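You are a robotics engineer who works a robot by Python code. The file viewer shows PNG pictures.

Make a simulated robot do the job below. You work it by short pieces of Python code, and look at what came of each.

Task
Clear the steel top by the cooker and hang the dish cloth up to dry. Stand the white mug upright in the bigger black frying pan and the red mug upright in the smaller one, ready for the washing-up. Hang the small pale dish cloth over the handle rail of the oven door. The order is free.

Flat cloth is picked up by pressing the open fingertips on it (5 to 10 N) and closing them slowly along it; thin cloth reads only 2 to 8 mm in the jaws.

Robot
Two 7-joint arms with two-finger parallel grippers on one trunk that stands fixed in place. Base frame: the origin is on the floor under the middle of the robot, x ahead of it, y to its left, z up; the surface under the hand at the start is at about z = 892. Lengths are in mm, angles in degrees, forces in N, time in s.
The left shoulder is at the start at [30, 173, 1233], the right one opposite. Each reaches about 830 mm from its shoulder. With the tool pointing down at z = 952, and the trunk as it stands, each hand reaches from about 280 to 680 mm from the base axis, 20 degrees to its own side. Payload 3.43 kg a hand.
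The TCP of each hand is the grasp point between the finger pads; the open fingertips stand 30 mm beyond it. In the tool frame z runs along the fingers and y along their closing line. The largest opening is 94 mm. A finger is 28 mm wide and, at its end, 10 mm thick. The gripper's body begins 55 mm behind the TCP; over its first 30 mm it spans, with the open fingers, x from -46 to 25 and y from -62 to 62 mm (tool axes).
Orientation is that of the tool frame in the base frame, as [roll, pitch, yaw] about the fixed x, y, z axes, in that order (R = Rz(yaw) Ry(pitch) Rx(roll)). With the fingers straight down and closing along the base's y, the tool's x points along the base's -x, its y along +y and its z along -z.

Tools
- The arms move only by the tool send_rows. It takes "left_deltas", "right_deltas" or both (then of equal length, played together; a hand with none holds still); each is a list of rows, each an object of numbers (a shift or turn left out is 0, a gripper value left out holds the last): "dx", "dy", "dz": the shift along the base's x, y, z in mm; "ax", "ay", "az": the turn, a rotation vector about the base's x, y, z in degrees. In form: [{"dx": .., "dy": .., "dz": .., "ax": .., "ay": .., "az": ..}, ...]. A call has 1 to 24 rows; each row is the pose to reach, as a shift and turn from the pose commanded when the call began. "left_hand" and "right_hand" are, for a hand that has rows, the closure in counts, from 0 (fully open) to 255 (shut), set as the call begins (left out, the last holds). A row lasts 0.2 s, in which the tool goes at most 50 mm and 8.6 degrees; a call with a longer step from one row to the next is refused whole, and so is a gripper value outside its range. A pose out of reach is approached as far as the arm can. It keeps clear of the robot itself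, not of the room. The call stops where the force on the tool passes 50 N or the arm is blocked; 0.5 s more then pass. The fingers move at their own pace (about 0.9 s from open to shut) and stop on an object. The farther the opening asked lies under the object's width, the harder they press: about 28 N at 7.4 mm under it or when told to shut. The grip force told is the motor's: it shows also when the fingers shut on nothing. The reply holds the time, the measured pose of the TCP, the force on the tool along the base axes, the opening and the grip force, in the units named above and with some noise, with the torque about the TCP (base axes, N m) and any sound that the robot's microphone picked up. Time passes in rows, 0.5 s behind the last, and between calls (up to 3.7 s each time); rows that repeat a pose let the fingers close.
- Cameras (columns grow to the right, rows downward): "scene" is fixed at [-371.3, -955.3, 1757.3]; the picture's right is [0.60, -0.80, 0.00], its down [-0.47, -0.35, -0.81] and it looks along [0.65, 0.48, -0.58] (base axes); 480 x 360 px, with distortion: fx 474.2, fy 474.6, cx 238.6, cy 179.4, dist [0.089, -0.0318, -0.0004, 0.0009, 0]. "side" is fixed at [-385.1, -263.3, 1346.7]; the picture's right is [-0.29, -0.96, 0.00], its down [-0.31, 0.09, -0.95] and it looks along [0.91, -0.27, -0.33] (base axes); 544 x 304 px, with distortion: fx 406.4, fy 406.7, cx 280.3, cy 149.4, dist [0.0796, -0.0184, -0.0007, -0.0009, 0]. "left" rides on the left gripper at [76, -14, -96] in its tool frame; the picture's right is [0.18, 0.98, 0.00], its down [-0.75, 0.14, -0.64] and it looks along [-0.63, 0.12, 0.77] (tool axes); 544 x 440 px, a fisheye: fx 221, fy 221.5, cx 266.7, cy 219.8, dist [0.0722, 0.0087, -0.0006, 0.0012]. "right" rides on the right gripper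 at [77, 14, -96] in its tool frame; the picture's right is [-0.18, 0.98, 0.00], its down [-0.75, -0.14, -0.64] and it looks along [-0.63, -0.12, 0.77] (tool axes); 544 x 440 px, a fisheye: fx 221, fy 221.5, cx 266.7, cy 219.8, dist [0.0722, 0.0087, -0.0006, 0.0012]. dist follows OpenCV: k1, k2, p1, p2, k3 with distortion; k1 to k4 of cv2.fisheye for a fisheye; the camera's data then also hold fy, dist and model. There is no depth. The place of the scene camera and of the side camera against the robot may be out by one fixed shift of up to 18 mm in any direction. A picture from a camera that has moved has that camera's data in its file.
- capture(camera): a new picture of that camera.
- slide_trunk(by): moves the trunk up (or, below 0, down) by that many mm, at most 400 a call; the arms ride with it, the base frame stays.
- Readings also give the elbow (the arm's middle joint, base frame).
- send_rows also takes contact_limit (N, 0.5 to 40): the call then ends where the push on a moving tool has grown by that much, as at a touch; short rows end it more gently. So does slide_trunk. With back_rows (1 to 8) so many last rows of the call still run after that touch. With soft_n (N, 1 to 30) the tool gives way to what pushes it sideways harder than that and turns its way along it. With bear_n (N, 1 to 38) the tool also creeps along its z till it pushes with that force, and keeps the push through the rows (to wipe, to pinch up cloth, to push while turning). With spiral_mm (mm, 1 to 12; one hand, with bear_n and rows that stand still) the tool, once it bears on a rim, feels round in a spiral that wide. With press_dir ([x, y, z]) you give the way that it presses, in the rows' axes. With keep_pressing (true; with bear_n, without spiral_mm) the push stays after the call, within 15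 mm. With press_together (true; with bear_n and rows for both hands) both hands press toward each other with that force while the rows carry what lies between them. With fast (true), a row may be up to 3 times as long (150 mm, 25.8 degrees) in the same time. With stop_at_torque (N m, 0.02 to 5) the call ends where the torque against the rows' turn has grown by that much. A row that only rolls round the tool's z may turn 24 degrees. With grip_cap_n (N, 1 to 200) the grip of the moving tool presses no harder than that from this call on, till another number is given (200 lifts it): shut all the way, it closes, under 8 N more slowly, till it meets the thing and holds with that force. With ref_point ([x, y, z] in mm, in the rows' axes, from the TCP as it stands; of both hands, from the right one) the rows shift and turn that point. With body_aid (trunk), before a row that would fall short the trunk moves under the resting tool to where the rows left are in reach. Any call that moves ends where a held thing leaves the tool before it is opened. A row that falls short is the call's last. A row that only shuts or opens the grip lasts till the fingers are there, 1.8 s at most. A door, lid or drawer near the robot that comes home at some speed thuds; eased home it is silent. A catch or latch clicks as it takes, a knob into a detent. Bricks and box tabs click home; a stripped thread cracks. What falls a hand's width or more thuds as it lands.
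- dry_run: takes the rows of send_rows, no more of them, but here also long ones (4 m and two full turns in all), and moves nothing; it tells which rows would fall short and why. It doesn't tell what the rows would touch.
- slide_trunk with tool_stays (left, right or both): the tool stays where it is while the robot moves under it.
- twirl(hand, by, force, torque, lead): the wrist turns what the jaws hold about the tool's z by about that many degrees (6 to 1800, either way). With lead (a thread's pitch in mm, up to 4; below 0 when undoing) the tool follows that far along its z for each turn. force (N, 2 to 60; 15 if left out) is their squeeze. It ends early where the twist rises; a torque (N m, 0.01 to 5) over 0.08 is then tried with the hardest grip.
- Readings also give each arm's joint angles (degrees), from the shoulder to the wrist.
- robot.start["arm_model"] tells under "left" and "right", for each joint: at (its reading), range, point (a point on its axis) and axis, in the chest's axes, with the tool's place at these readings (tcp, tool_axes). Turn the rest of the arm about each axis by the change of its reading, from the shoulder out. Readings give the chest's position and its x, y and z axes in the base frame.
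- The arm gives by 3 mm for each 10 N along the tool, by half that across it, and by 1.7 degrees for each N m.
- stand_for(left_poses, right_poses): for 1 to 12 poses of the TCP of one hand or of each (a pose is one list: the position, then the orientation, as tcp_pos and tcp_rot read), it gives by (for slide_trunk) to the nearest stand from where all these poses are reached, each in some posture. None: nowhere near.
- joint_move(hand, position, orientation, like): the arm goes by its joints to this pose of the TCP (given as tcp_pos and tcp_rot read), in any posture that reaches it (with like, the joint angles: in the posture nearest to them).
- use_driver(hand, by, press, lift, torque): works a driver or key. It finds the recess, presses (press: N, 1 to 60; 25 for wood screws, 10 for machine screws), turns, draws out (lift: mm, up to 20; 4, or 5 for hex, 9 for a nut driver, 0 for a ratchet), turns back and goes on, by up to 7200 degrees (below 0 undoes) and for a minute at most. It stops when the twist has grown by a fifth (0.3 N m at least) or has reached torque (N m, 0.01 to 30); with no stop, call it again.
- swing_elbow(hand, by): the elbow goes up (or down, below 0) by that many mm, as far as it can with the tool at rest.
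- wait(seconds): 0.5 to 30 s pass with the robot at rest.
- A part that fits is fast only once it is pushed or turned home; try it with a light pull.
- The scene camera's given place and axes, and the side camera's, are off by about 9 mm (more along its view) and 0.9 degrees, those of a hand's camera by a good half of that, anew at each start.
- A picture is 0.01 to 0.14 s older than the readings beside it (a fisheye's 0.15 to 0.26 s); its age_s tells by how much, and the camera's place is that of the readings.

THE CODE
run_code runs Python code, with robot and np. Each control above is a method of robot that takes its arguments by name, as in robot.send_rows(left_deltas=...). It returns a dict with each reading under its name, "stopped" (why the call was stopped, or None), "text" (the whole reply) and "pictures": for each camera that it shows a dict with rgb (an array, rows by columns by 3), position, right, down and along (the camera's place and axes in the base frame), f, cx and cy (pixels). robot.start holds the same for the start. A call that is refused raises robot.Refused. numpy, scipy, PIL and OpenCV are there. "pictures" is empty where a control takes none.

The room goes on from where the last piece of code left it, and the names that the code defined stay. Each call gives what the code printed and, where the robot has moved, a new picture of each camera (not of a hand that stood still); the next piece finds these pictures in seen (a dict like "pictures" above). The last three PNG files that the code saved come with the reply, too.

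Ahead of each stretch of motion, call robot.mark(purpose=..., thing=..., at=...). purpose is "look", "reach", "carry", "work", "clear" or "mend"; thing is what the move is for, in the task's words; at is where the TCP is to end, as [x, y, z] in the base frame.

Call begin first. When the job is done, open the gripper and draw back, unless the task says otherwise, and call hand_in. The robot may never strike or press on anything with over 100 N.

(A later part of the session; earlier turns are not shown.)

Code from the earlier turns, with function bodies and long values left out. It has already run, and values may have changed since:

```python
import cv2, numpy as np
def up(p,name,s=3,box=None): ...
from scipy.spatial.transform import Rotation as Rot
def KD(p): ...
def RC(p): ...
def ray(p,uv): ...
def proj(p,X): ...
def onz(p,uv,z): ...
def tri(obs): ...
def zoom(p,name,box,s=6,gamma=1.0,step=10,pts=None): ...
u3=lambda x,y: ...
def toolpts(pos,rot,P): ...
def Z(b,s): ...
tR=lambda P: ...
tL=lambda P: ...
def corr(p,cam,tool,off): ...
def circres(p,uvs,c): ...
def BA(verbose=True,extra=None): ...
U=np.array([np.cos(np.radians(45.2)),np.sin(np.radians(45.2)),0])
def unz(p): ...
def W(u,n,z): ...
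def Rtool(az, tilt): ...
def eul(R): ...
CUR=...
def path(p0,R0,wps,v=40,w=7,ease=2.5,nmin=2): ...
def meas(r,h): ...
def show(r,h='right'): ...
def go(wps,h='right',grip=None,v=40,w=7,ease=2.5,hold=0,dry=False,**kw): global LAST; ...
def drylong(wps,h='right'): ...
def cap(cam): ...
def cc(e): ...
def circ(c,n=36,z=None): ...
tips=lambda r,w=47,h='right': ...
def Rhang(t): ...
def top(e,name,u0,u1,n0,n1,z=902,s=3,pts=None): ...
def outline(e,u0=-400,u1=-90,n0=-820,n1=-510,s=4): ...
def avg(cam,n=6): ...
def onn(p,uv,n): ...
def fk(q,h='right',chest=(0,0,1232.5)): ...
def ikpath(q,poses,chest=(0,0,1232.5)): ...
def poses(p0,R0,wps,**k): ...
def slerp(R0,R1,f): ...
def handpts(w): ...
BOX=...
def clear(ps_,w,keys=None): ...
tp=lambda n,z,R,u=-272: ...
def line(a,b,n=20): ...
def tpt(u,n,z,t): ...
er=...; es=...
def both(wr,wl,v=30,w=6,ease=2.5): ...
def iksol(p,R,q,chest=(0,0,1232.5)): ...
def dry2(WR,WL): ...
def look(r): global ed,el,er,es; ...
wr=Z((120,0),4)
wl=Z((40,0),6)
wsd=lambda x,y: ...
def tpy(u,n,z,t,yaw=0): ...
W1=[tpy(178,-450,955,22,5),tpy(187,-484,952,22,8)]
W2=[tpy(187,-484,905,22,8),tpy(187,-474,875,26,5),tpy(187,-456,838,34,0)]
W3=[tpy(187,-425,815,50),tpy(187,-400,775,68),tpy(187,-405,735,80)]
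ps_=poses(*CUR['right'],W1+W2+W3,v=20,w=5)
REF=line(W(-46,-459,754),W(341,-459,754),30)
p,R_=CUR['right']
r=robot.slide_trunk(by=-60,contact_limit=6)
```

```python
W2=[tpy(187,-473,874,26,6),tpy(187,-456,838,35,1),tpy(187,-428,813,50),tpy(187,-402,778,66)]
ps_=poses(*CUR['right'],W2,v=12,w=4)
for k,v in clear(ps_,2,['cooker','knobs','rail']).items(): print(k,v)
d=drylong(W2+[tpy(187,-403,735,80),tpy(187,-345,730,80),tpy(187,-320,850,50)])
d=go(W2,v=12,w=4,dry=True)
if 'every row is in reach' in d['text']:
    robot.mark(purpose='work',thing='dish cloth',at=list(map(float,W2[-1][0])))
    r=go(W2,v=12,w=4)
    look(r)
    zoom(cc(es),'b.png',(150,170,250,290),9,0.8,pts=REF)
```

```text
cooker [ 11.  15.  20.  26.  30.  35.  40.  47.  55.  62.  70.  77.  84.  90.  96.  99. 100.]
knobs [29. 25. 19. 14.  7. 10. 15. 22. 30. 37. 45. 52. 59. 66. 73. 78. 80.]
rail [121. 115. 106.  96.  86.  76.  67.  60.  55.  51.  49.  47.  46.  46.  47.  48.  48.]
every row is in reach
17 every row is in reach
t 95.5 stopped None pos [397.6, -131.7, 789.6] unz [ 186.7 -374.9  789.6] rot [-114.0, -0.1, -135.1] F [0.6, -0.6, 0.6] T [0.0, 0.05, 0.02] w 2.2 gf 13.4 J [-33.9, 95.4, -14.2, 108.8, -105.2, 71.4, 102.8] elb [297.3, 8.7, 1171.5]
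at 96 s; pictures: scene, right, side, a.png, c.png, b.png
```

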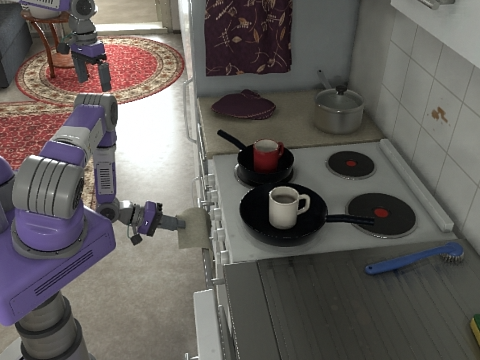

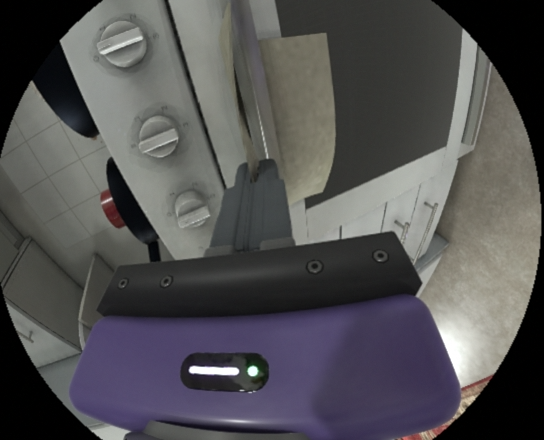

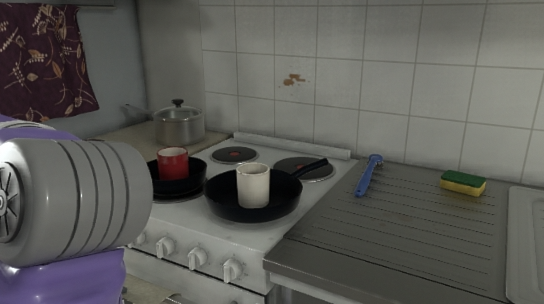

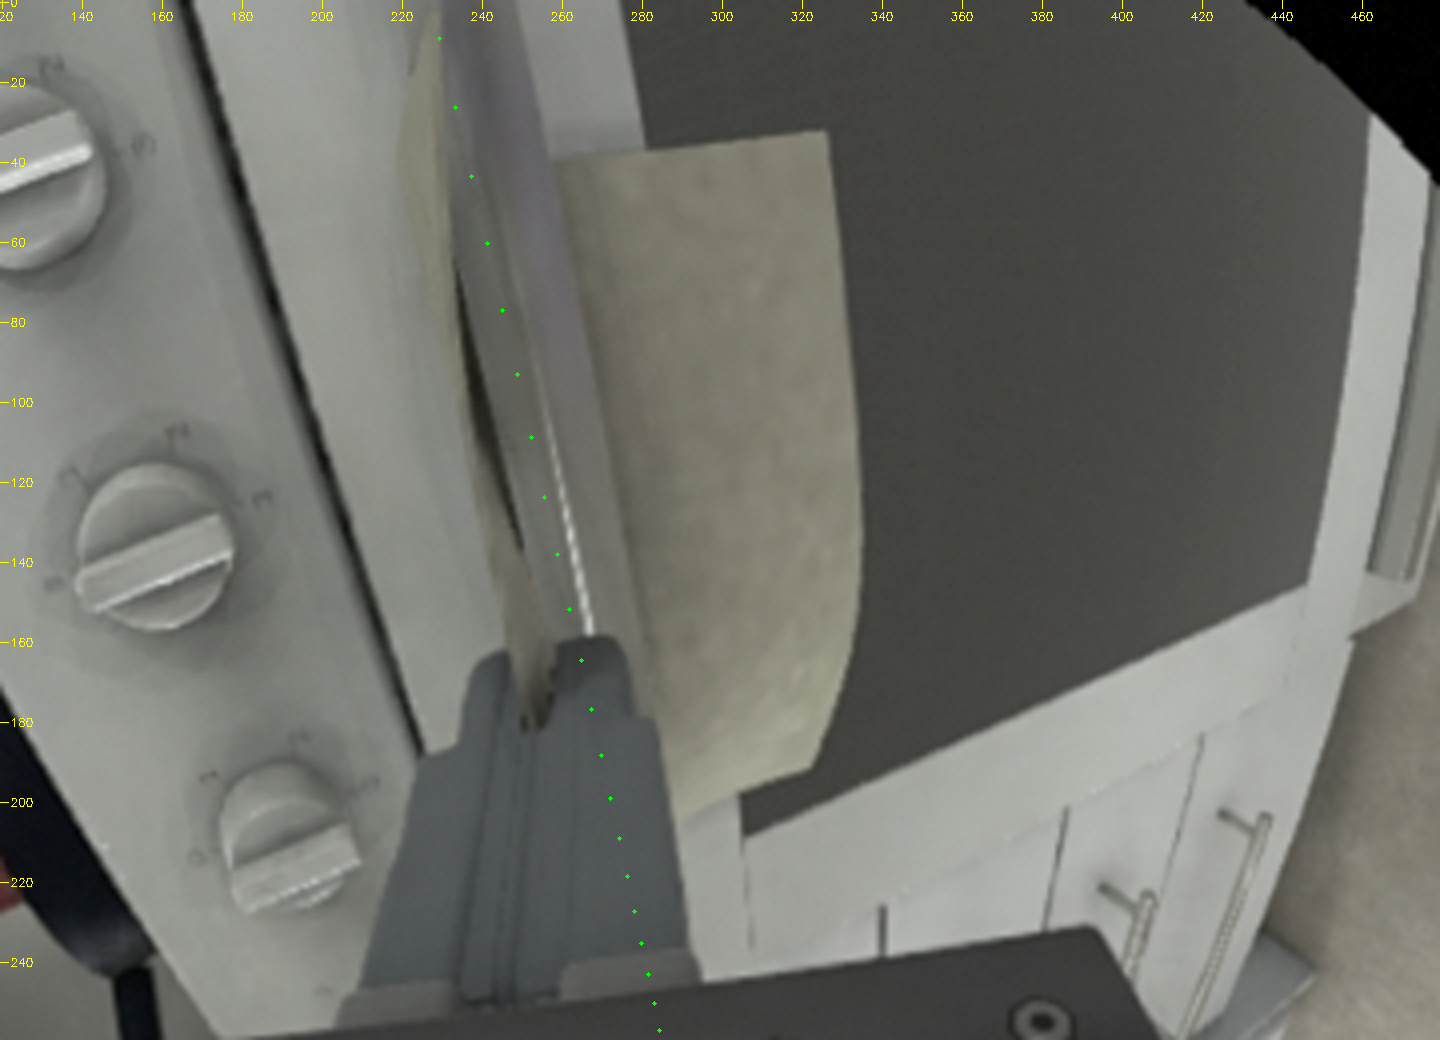

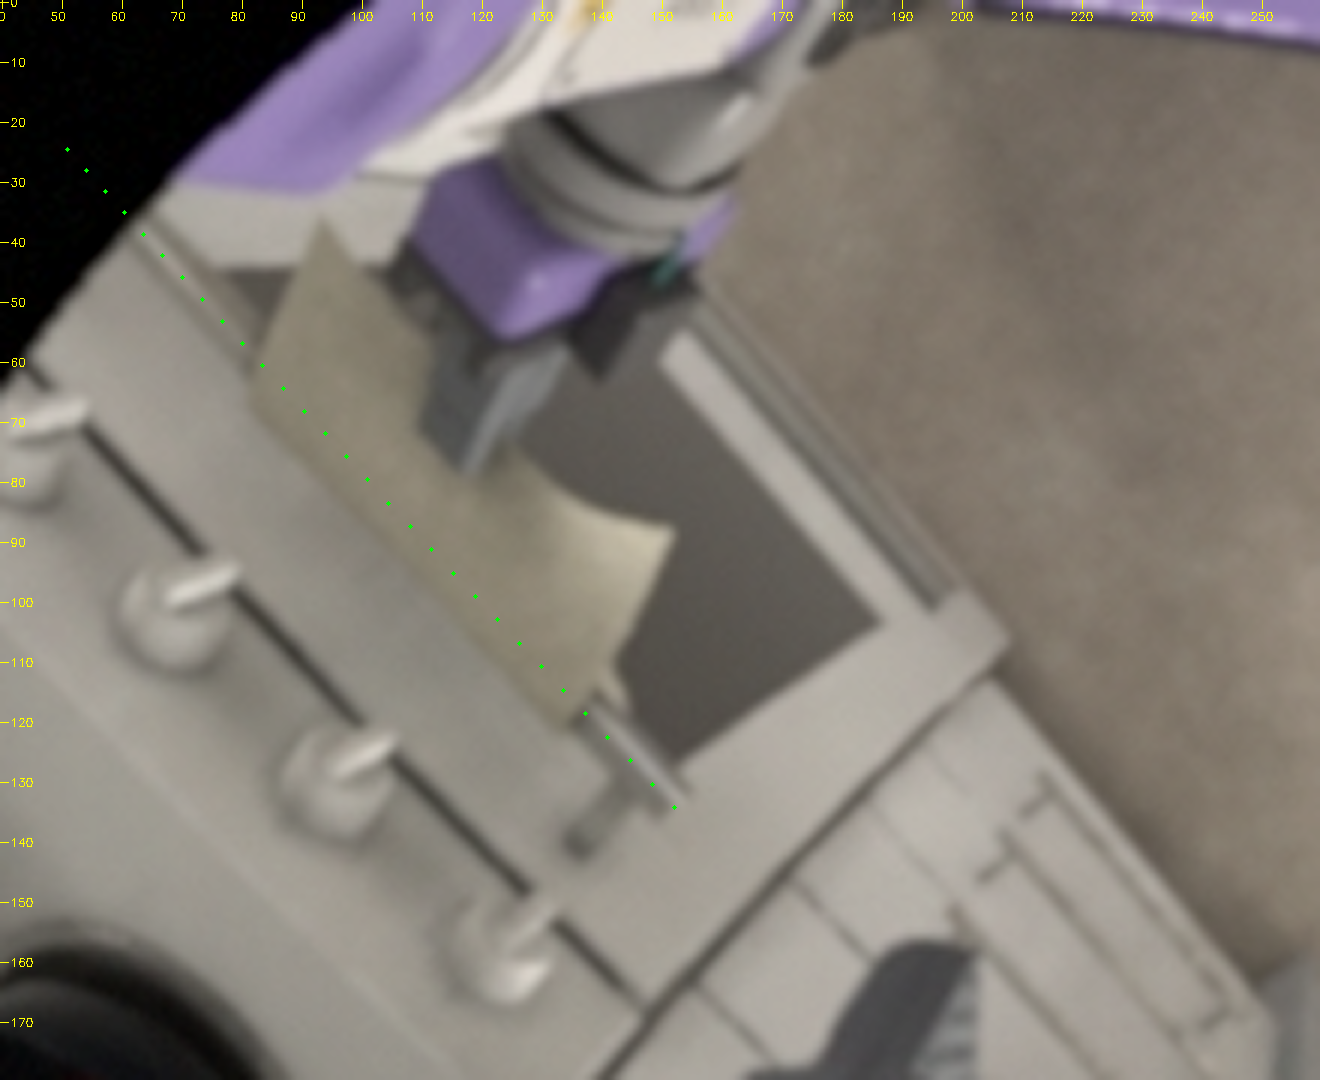

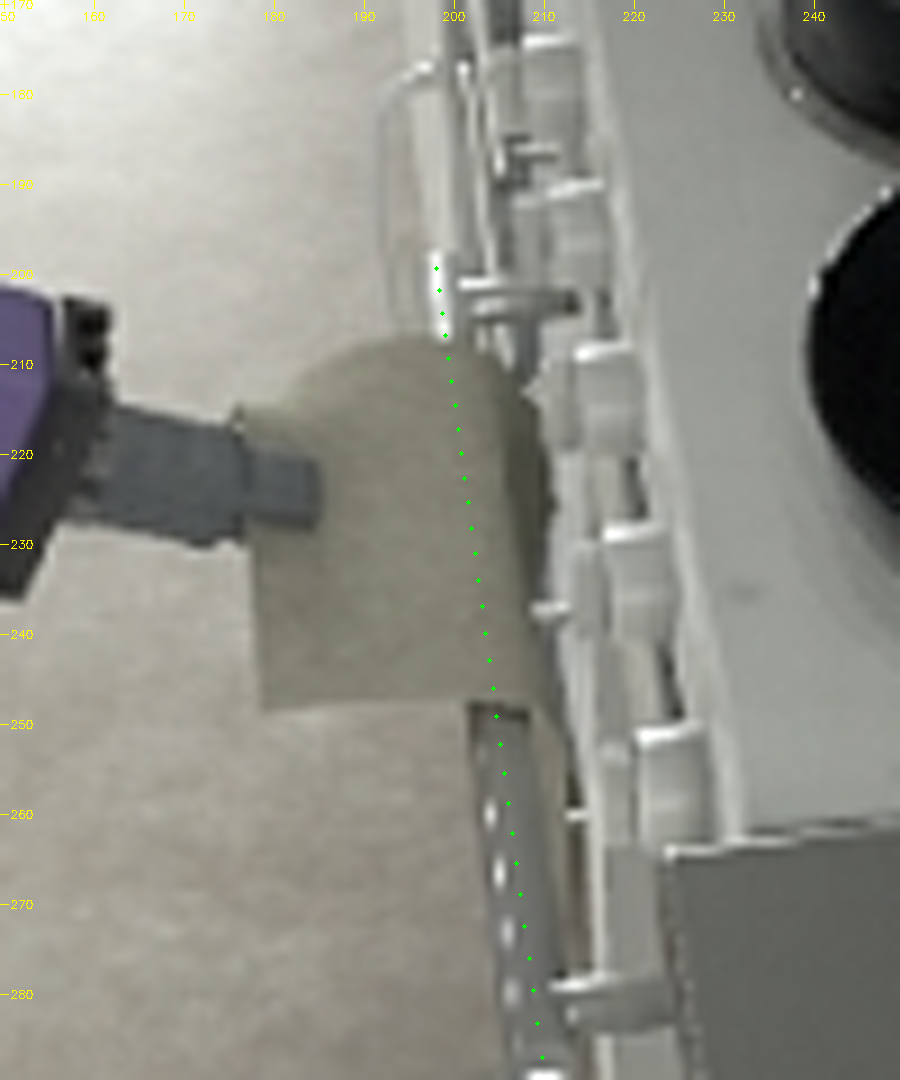

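```python
print('inner hem',[unz(onn(cc(er),wr(*q),-485)) for q in[(827,131),(862,520),(812,768)]])
print('outer corners',unz(tri([(cc(el),wl(323,215)),(cc(es),Z((150,170),9)(262,711))])[0]),unz(tri([(cc(el),wl(677,530)),(cc(es),Z((150,170),9)(235,407))])[0]))
print('rail edges',[unz(onn(cc(er),wr(*q),-459)) for q in[(442,10),(520,10),(495,440),(603,440)]])
W3=[tpy(187,-396,745,74),tpy(187,-412,714,80)]
d=drylong(W3+[tpy(187,-350,715,80),tpy(187,-310,850,50)])
if 'every row is in reach' in d['text']:
    robot.mark(purpose='work',thing='dish cloth',at=list(map(float,W3[-1][0])))
    r=go(W3,v=11,w=4,ease=2)
    REF=line(W(-46,-459,749),W(341,-459,749),30)
    look(r)
    zoom(cc(es),'b.png',(150,170,250,290),9,0.8,pts=REF)
```

```text
inner hem [array([  98.4, -485. ,  651. ]), array([ 206.4, -485. ,  650.2]), array([ 285.7, -485. ,  674. ])]
outer corners [  88.3 -382.9  779.5] [ 267.  -377.4  755.6]
rail edges [array([  68.9, -459. ,  752.2]), array([  70.9, -459. ,  737.3]), array([ 152.7, -459. ,  761.7]), array([ 159.1, -459. ,  738.3])]
every row is in reach
t 97.9 stopped None pos [401.3, -138.1, 718.3] unz [ 184.8 -382.1  718.3] rot [-99.9, -0.2, -135.0] F [0.4, -0.2, -0.3] T [0.03, 0.02, 0.01] w 2.2 gf 13.6 J [-32.0, 116.8, -17.9, 83.8, -98.1, 80.7, 98.9] elb [267.8, 15.0, 1054.1]
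at 98 s; pictures: scene, right, side, a.png, c.png, b.png
```

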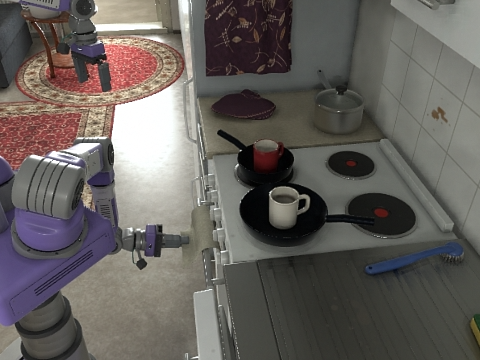

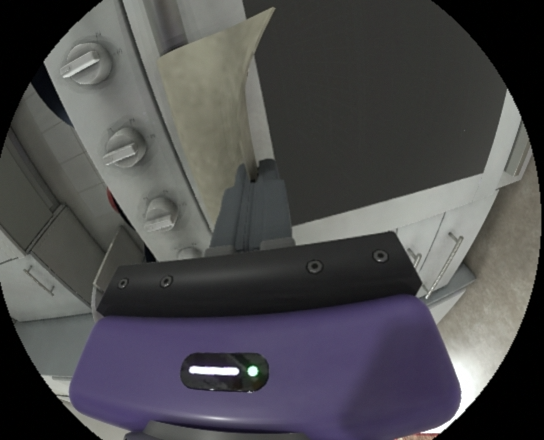

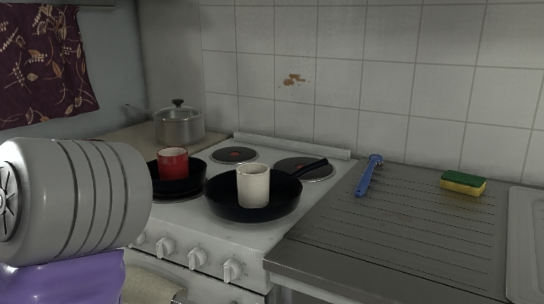

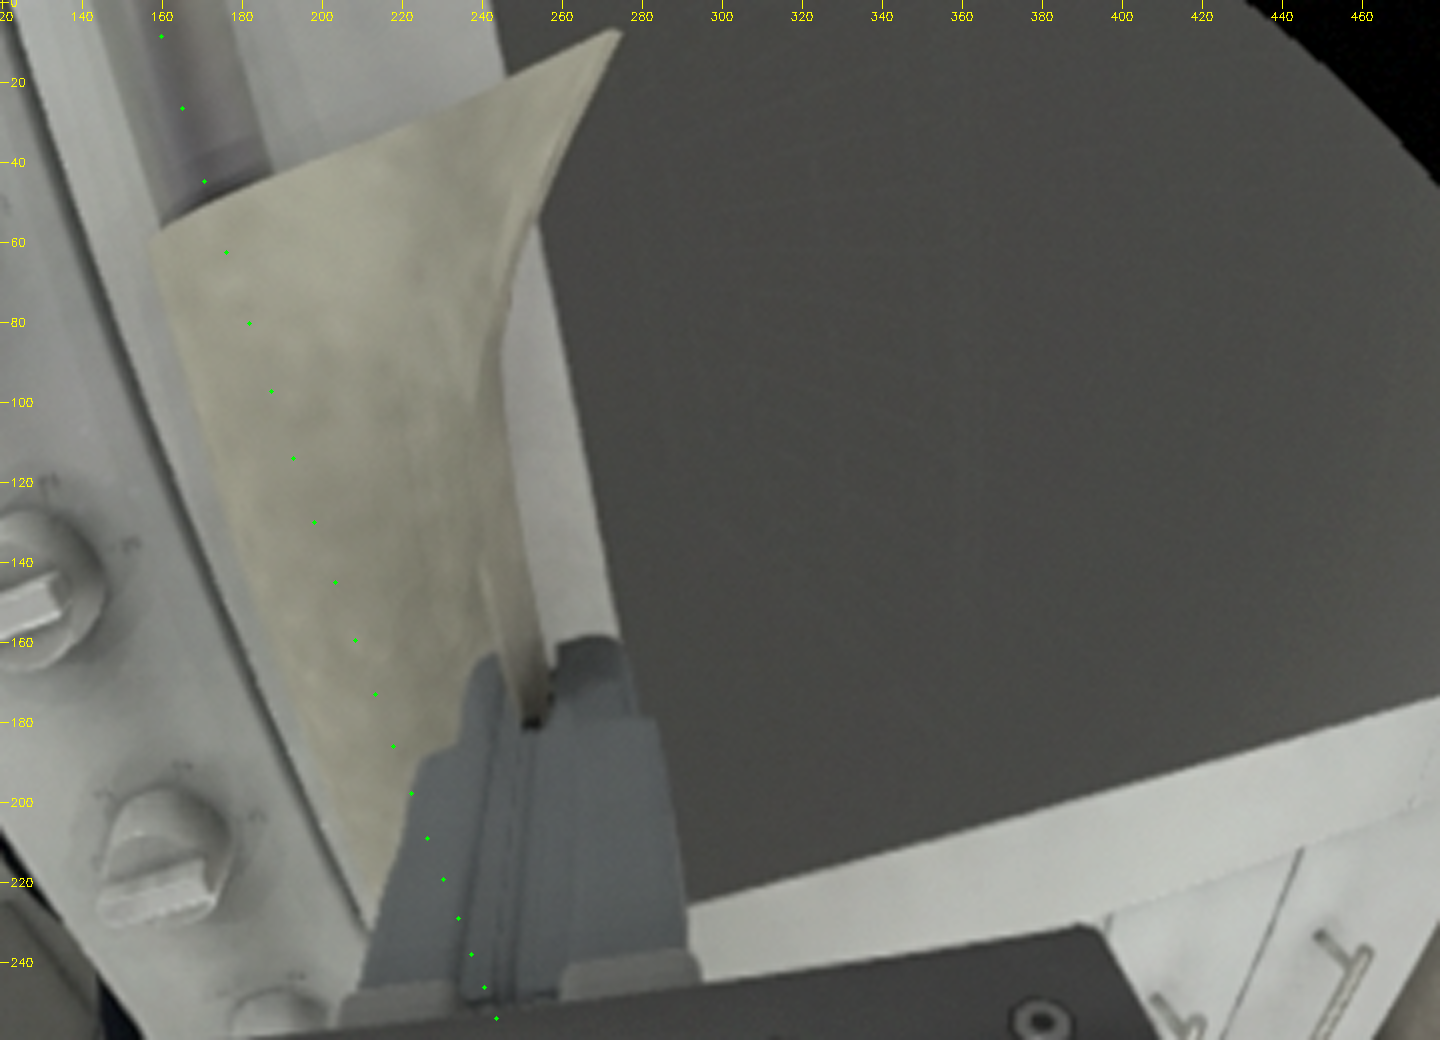

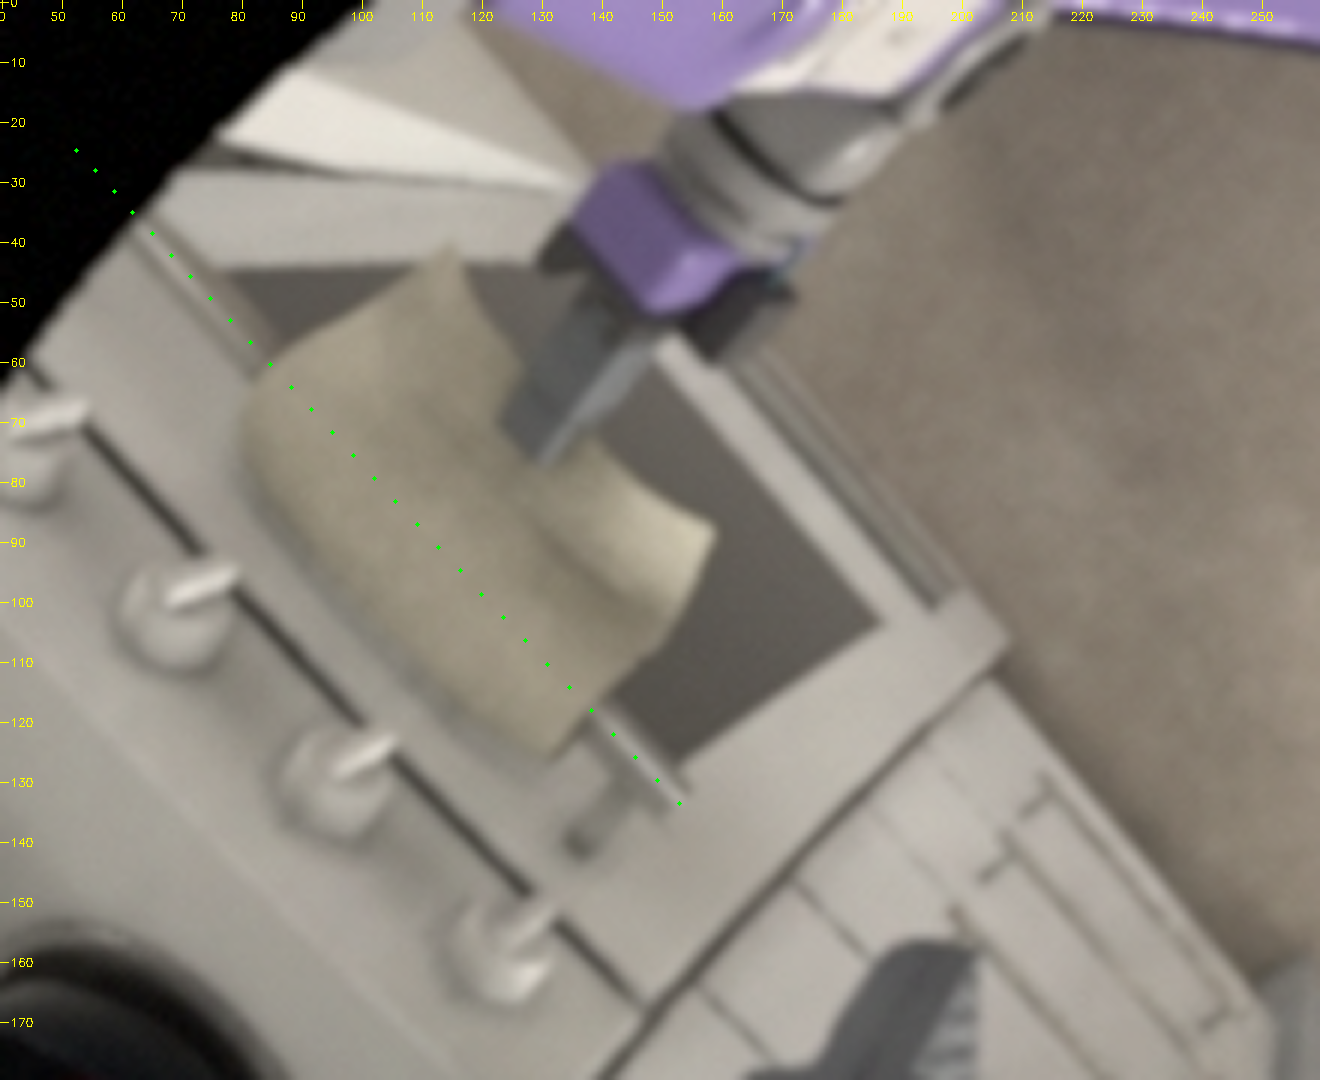

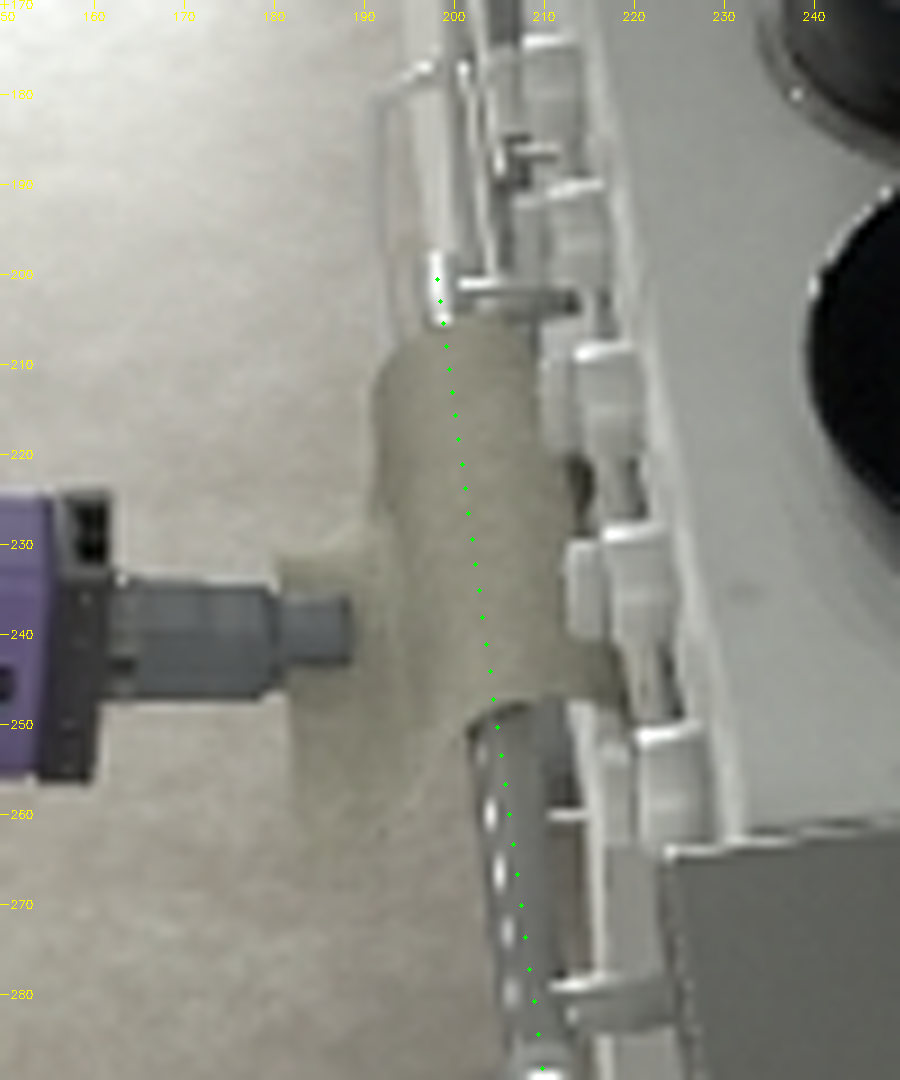

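```python
es=avg('scene',8);el=avg('left',8);er=avg('right',4);ed=avg('side',8)
def onu(p,uv,u):
    d=ray(p,uv);o=np.array(p['position']);return o+d*(u-o@U)/(d@U)
ws=Z((150,170),9)
print('near corner',*[(unz(h),e) for h,e in [tri([(cc(er),wr(622,33)),(cc(el),wl(448,245))])]])
print('far corner',*[(unz(h),e) for h,e in [tri([(cc(es),ws(275,560)),(cc(el),wl(715,530))])]])
print('near inner',*[(unz(h),e) for h,e in [tri([(cc(es),ws(625,708)),(cc(el),wl(240,430))])]])
print('near edge scene',[unz(onu(cc(es),ws(*q),90))[1:] for q in[(295,870),(400,820),(440,770),(470,735),(500,710),(560,700),(625,708)]])
print('near edge left',[unz(onu(cc(el),wl(*q),90))[1:] for q in[(448,245),(370,295),(280,355),(250,390),(240,430)]])
print('far edge scene',[unz(onu(cc(es),ws(*q),282))[1:] for q in[(372,400),(400,350),(430,330),(490,315),(525,340),(540,400)]])
print('far edge left',[unz(onu(cc(el),wl(*q),282))[1:] for q in[(715,530),(690,590),(660,650),(600,705),(550,755)]])
def zoomc(e,name,box,s,pts=None,lo=2,hi=98):
    p=dict(cc(e));im=p['rgb'].astype(float);sub=im[box[1]:box[3],box[0]:box[2]];a,b=np.percentile(sub,[lo,hi])
    g=im.mean(2,keepdims=True);im=g+(im-g)*2.5
    p['rgb']=np.clip((im-a)/(b-a)*255,0,255).astype(np.uint8);zoom(p,name,box,s,1,pts=pts)
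zoomc(es,'a.png',(170,195,235,285),12);zoomc(el,'b.png',(65,30,175,145),9);zoomc(ed,'c.png',(110,245,210,304),12)
```

```text
near corner (array([  91.5, -394.6,  688.8]), [array([-1. , -1.5]), array([0.2, 0.2])])
far corner (array([ 262.9, -390.7,  687.1]), [array([ 0.2, -0.1]), array([ 0.1, -0.3])])
near inner (array([  94.4, -495.6,  752.8]), [array([-1.8,  1.4]), array([-1.3,  2.5])])
near edge scene [array([-388.9,  704.2]), array([-424.7,  721.9]), array([-438.9,  742.9]), array([-449.4,  757.2]), array([-459.7,  767. ]), array([-479.4,  768.6]), array([-500.7,  761.8])]
near edge left [array([-395.2,  687.5]), array([-422.2,  717. ]), array([-451.5,  751. ]), array([-469.3,  756.3]), array([-492.6,  746. ])]
far edge scene [array([-430.1,  742.4]), array([-441.5,  764.6]), array([-452.8,  772.5]), array([-474.7,  776.8]), array([-487. ,  763.6]), array([-491.5,  734.5])]
far edge left [array([-350.5,  781.4]), array([-396. ,  734.8]), array([-449. ,  688.4]), array([-478.6,  708.7]), array([-507.1,  721.8])]
at 99 s; pictures: a.png, b.png, c.png
```

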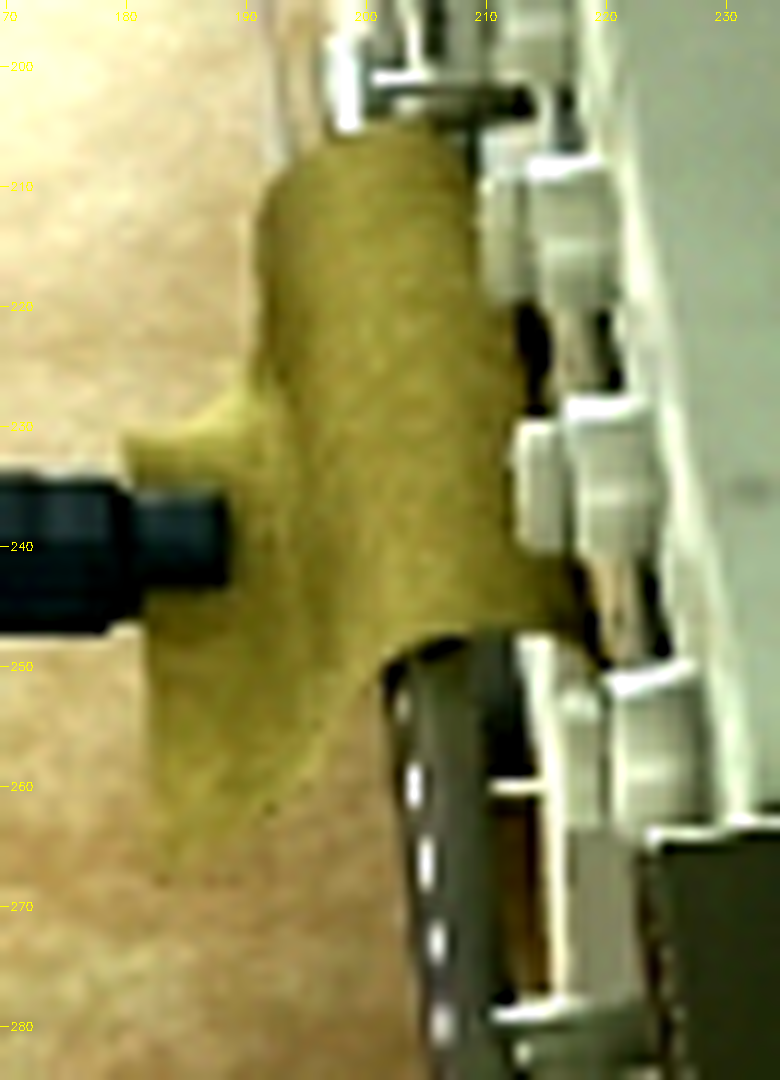

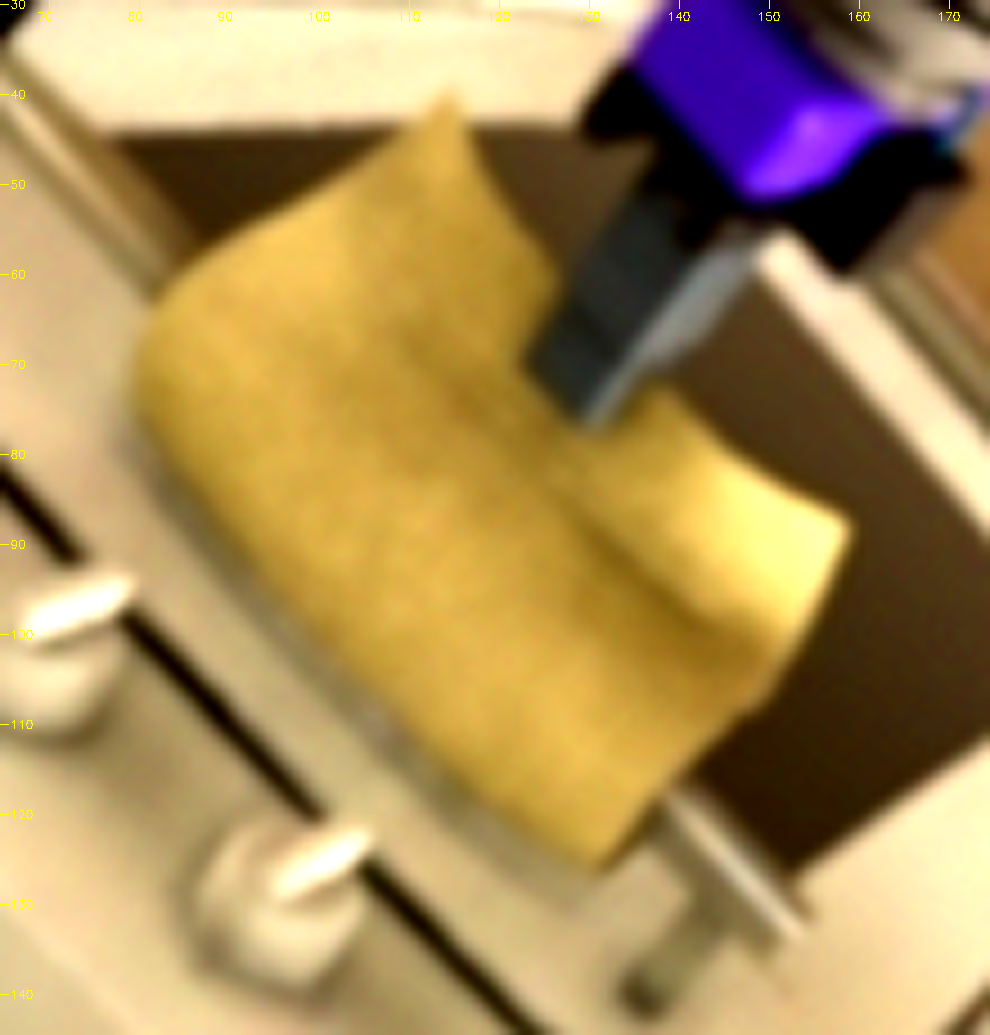

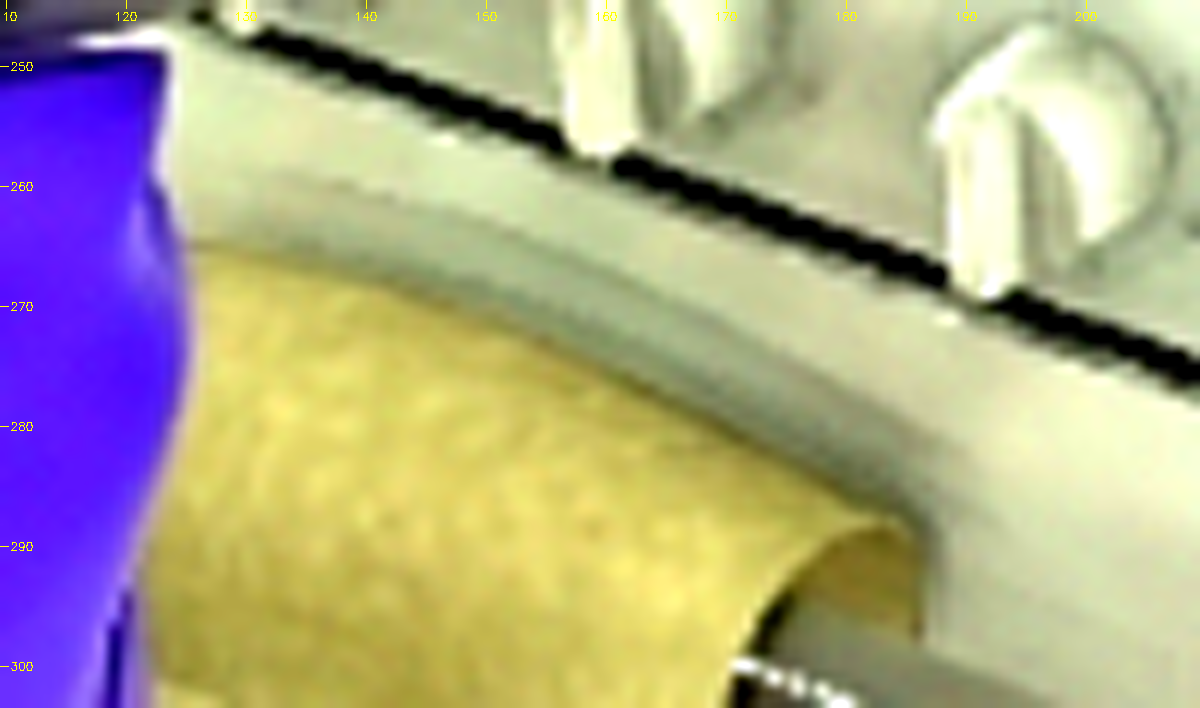

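```python
W4=[tpy(187,-415,730,78)]
robot.mark(purpose='work',thing='dish cloth',at=list(map(float,W4[-1][0])))
r=go(W4,v=6,w=3,ease=1.5)
es=avg('scene',4);el=avg('left',4);er=cap('right');ed=avg('side',4)
zoom(cc(er),'a.png',(120,0,480,260),4,0.8,step=20,pts=REF)
zoomc(es,'b.png',(170,195,235,285),10);zoomc(ed,'c.png',(110,245,210,304),12)
```

```text
t 100.0 stopped None pos [404.6, -139.5, 734.8] unz [ 186.1 -385.4  734.8] rot [-102.2, -0.3, -135.0] F [0.1, 0.1, -0.7] T [0.05, 0.04, -0.01] w 2.2 gf 13.3 J [-32.7, 112.5, -17.7, 89.5, -99.3, 78.7, 100.3] elb [274.6, 15.3, 1077.5]
at 101 s; pictures: scene, right, side, a.png, b.png, c.png
```

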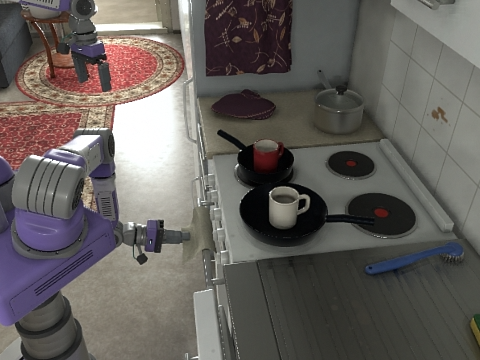

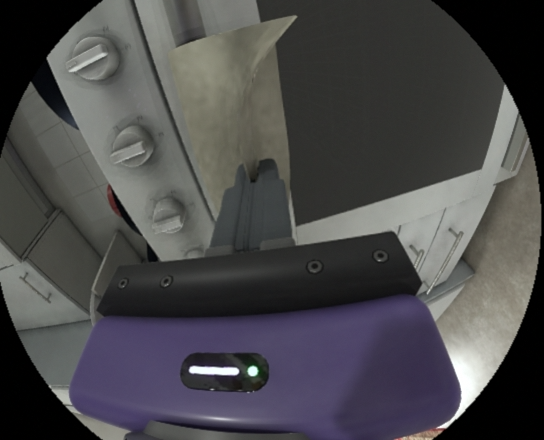

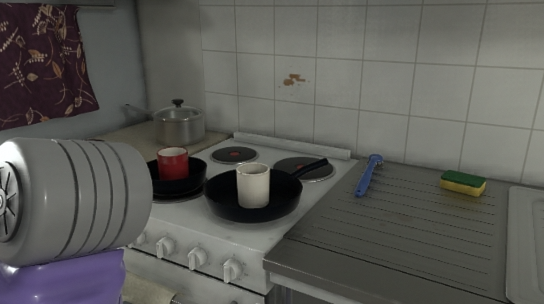

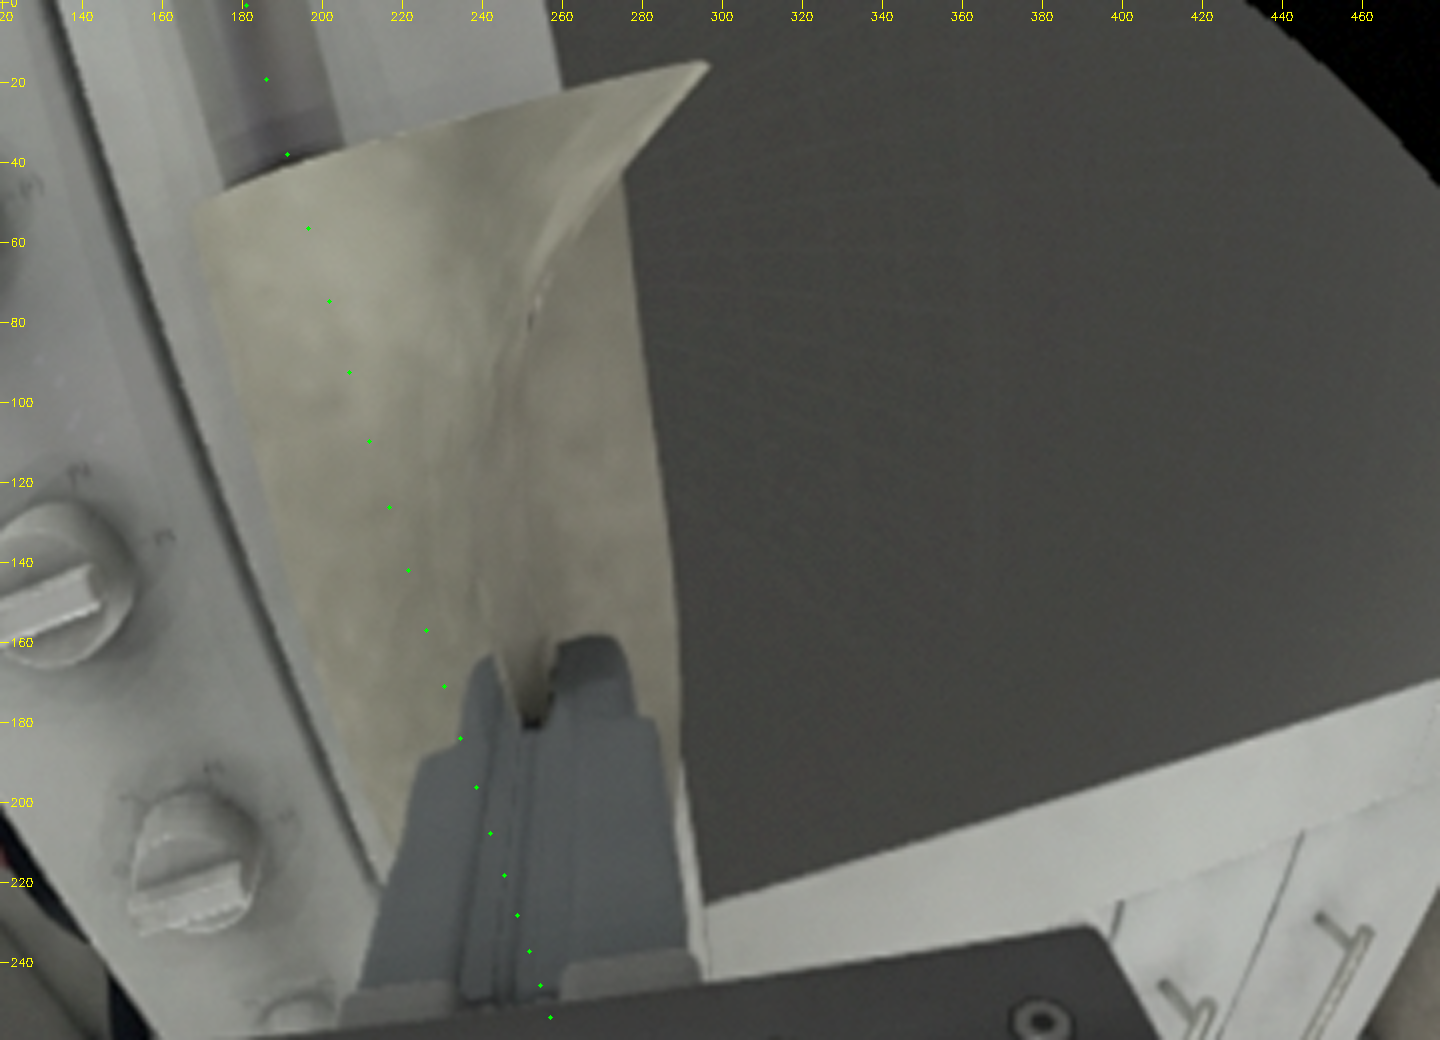

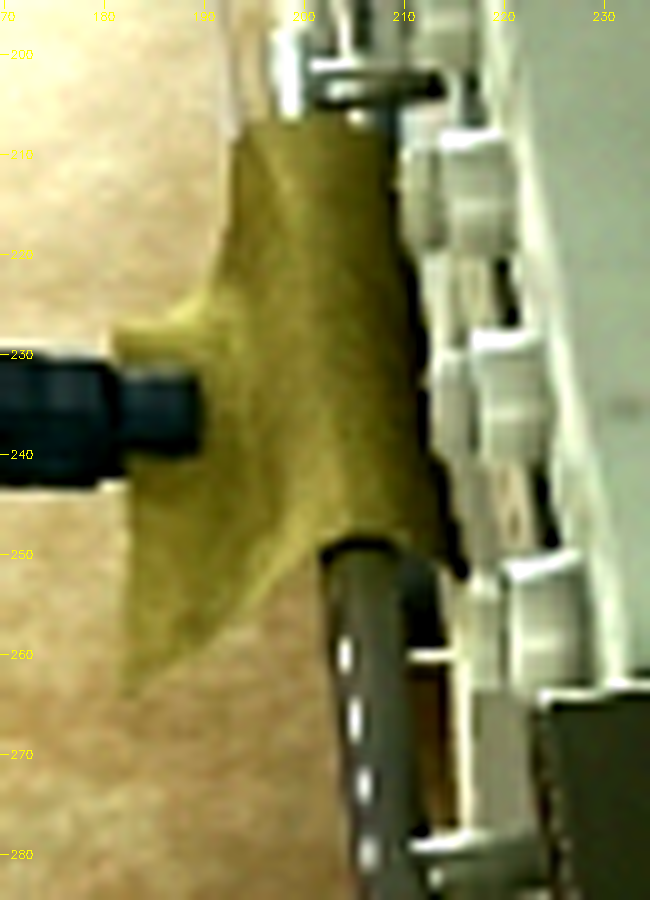

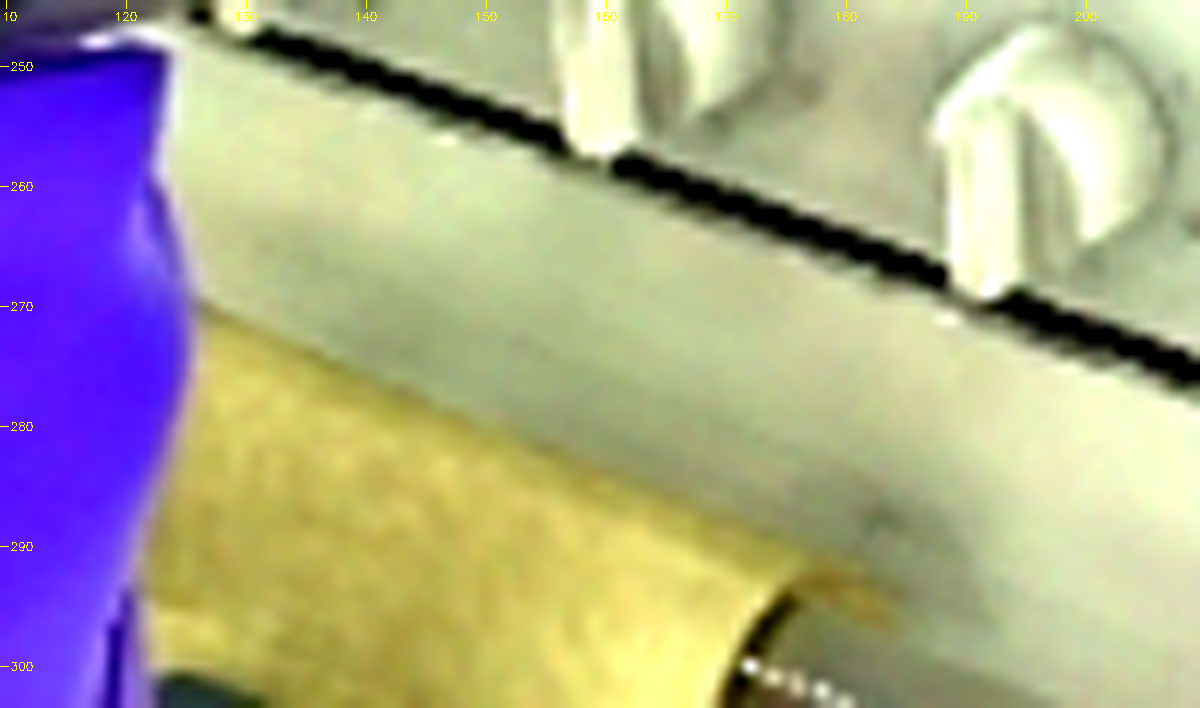

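```python
p,R_=CUR['right']
W5=[tpy(187,-385,728,78),tpy(187,-335,745,74)]
d=drylong(W5)
robot.mark(purpose='clear',thing='dish cloth',at=list(map(float,W5[-1][0])))
r=go([(p,R_)],grip=0,ease=0,grip_cap_n=200)
e_mid=cap('right');zoom(cc(e_mid),'c.png',(120,0,480,260),3,0.8,step=20,pts=REF)
r=go(W5,v=14,w=3,ease=2)
es=avg('scene',4);el=avg('left',4);er=cap('right');ed=avg('side',4)
zoom(cc(er),'a.png',(120,0,480,260),4,0.8,step=20,pts=REF)
zoomc(es,'b.png',(170,195,235,285),10)
```

```text
every row is in reach
t 102.3 stopped None pos [404.7, -139.4, 734.7] unz [ 186.3 -385.4  734.7] rot [-102.2, -0.2, -135.0] F [-0.3, -0.5, 0.3] T [0.0, -0.03, 0.03] w 94.1 gf 0.1 J [-32.7, 112.5, -17.7, 89.5, -99.3, 78.8, 100.3] elb [274.6, 15.3, 1077.5]
t 104.9 stopped None pos [347.8, -83.6, 752.7] unz [ 185.8 -305.7  752.7] rot [-105.7, -0.1, -134.9] F [-0.1, 0.0, 0.4] T [0.01, 0.02, 0.03] w 94.1 gf 0.0 J [-39.8, 109.3, -7.6, 96.6, -94.3, 82.8, 102.2] elb [260.9, 47.5, 1105.2]
at 105 s; pictures: scene, right, side, c.png, a.png, b.png
```

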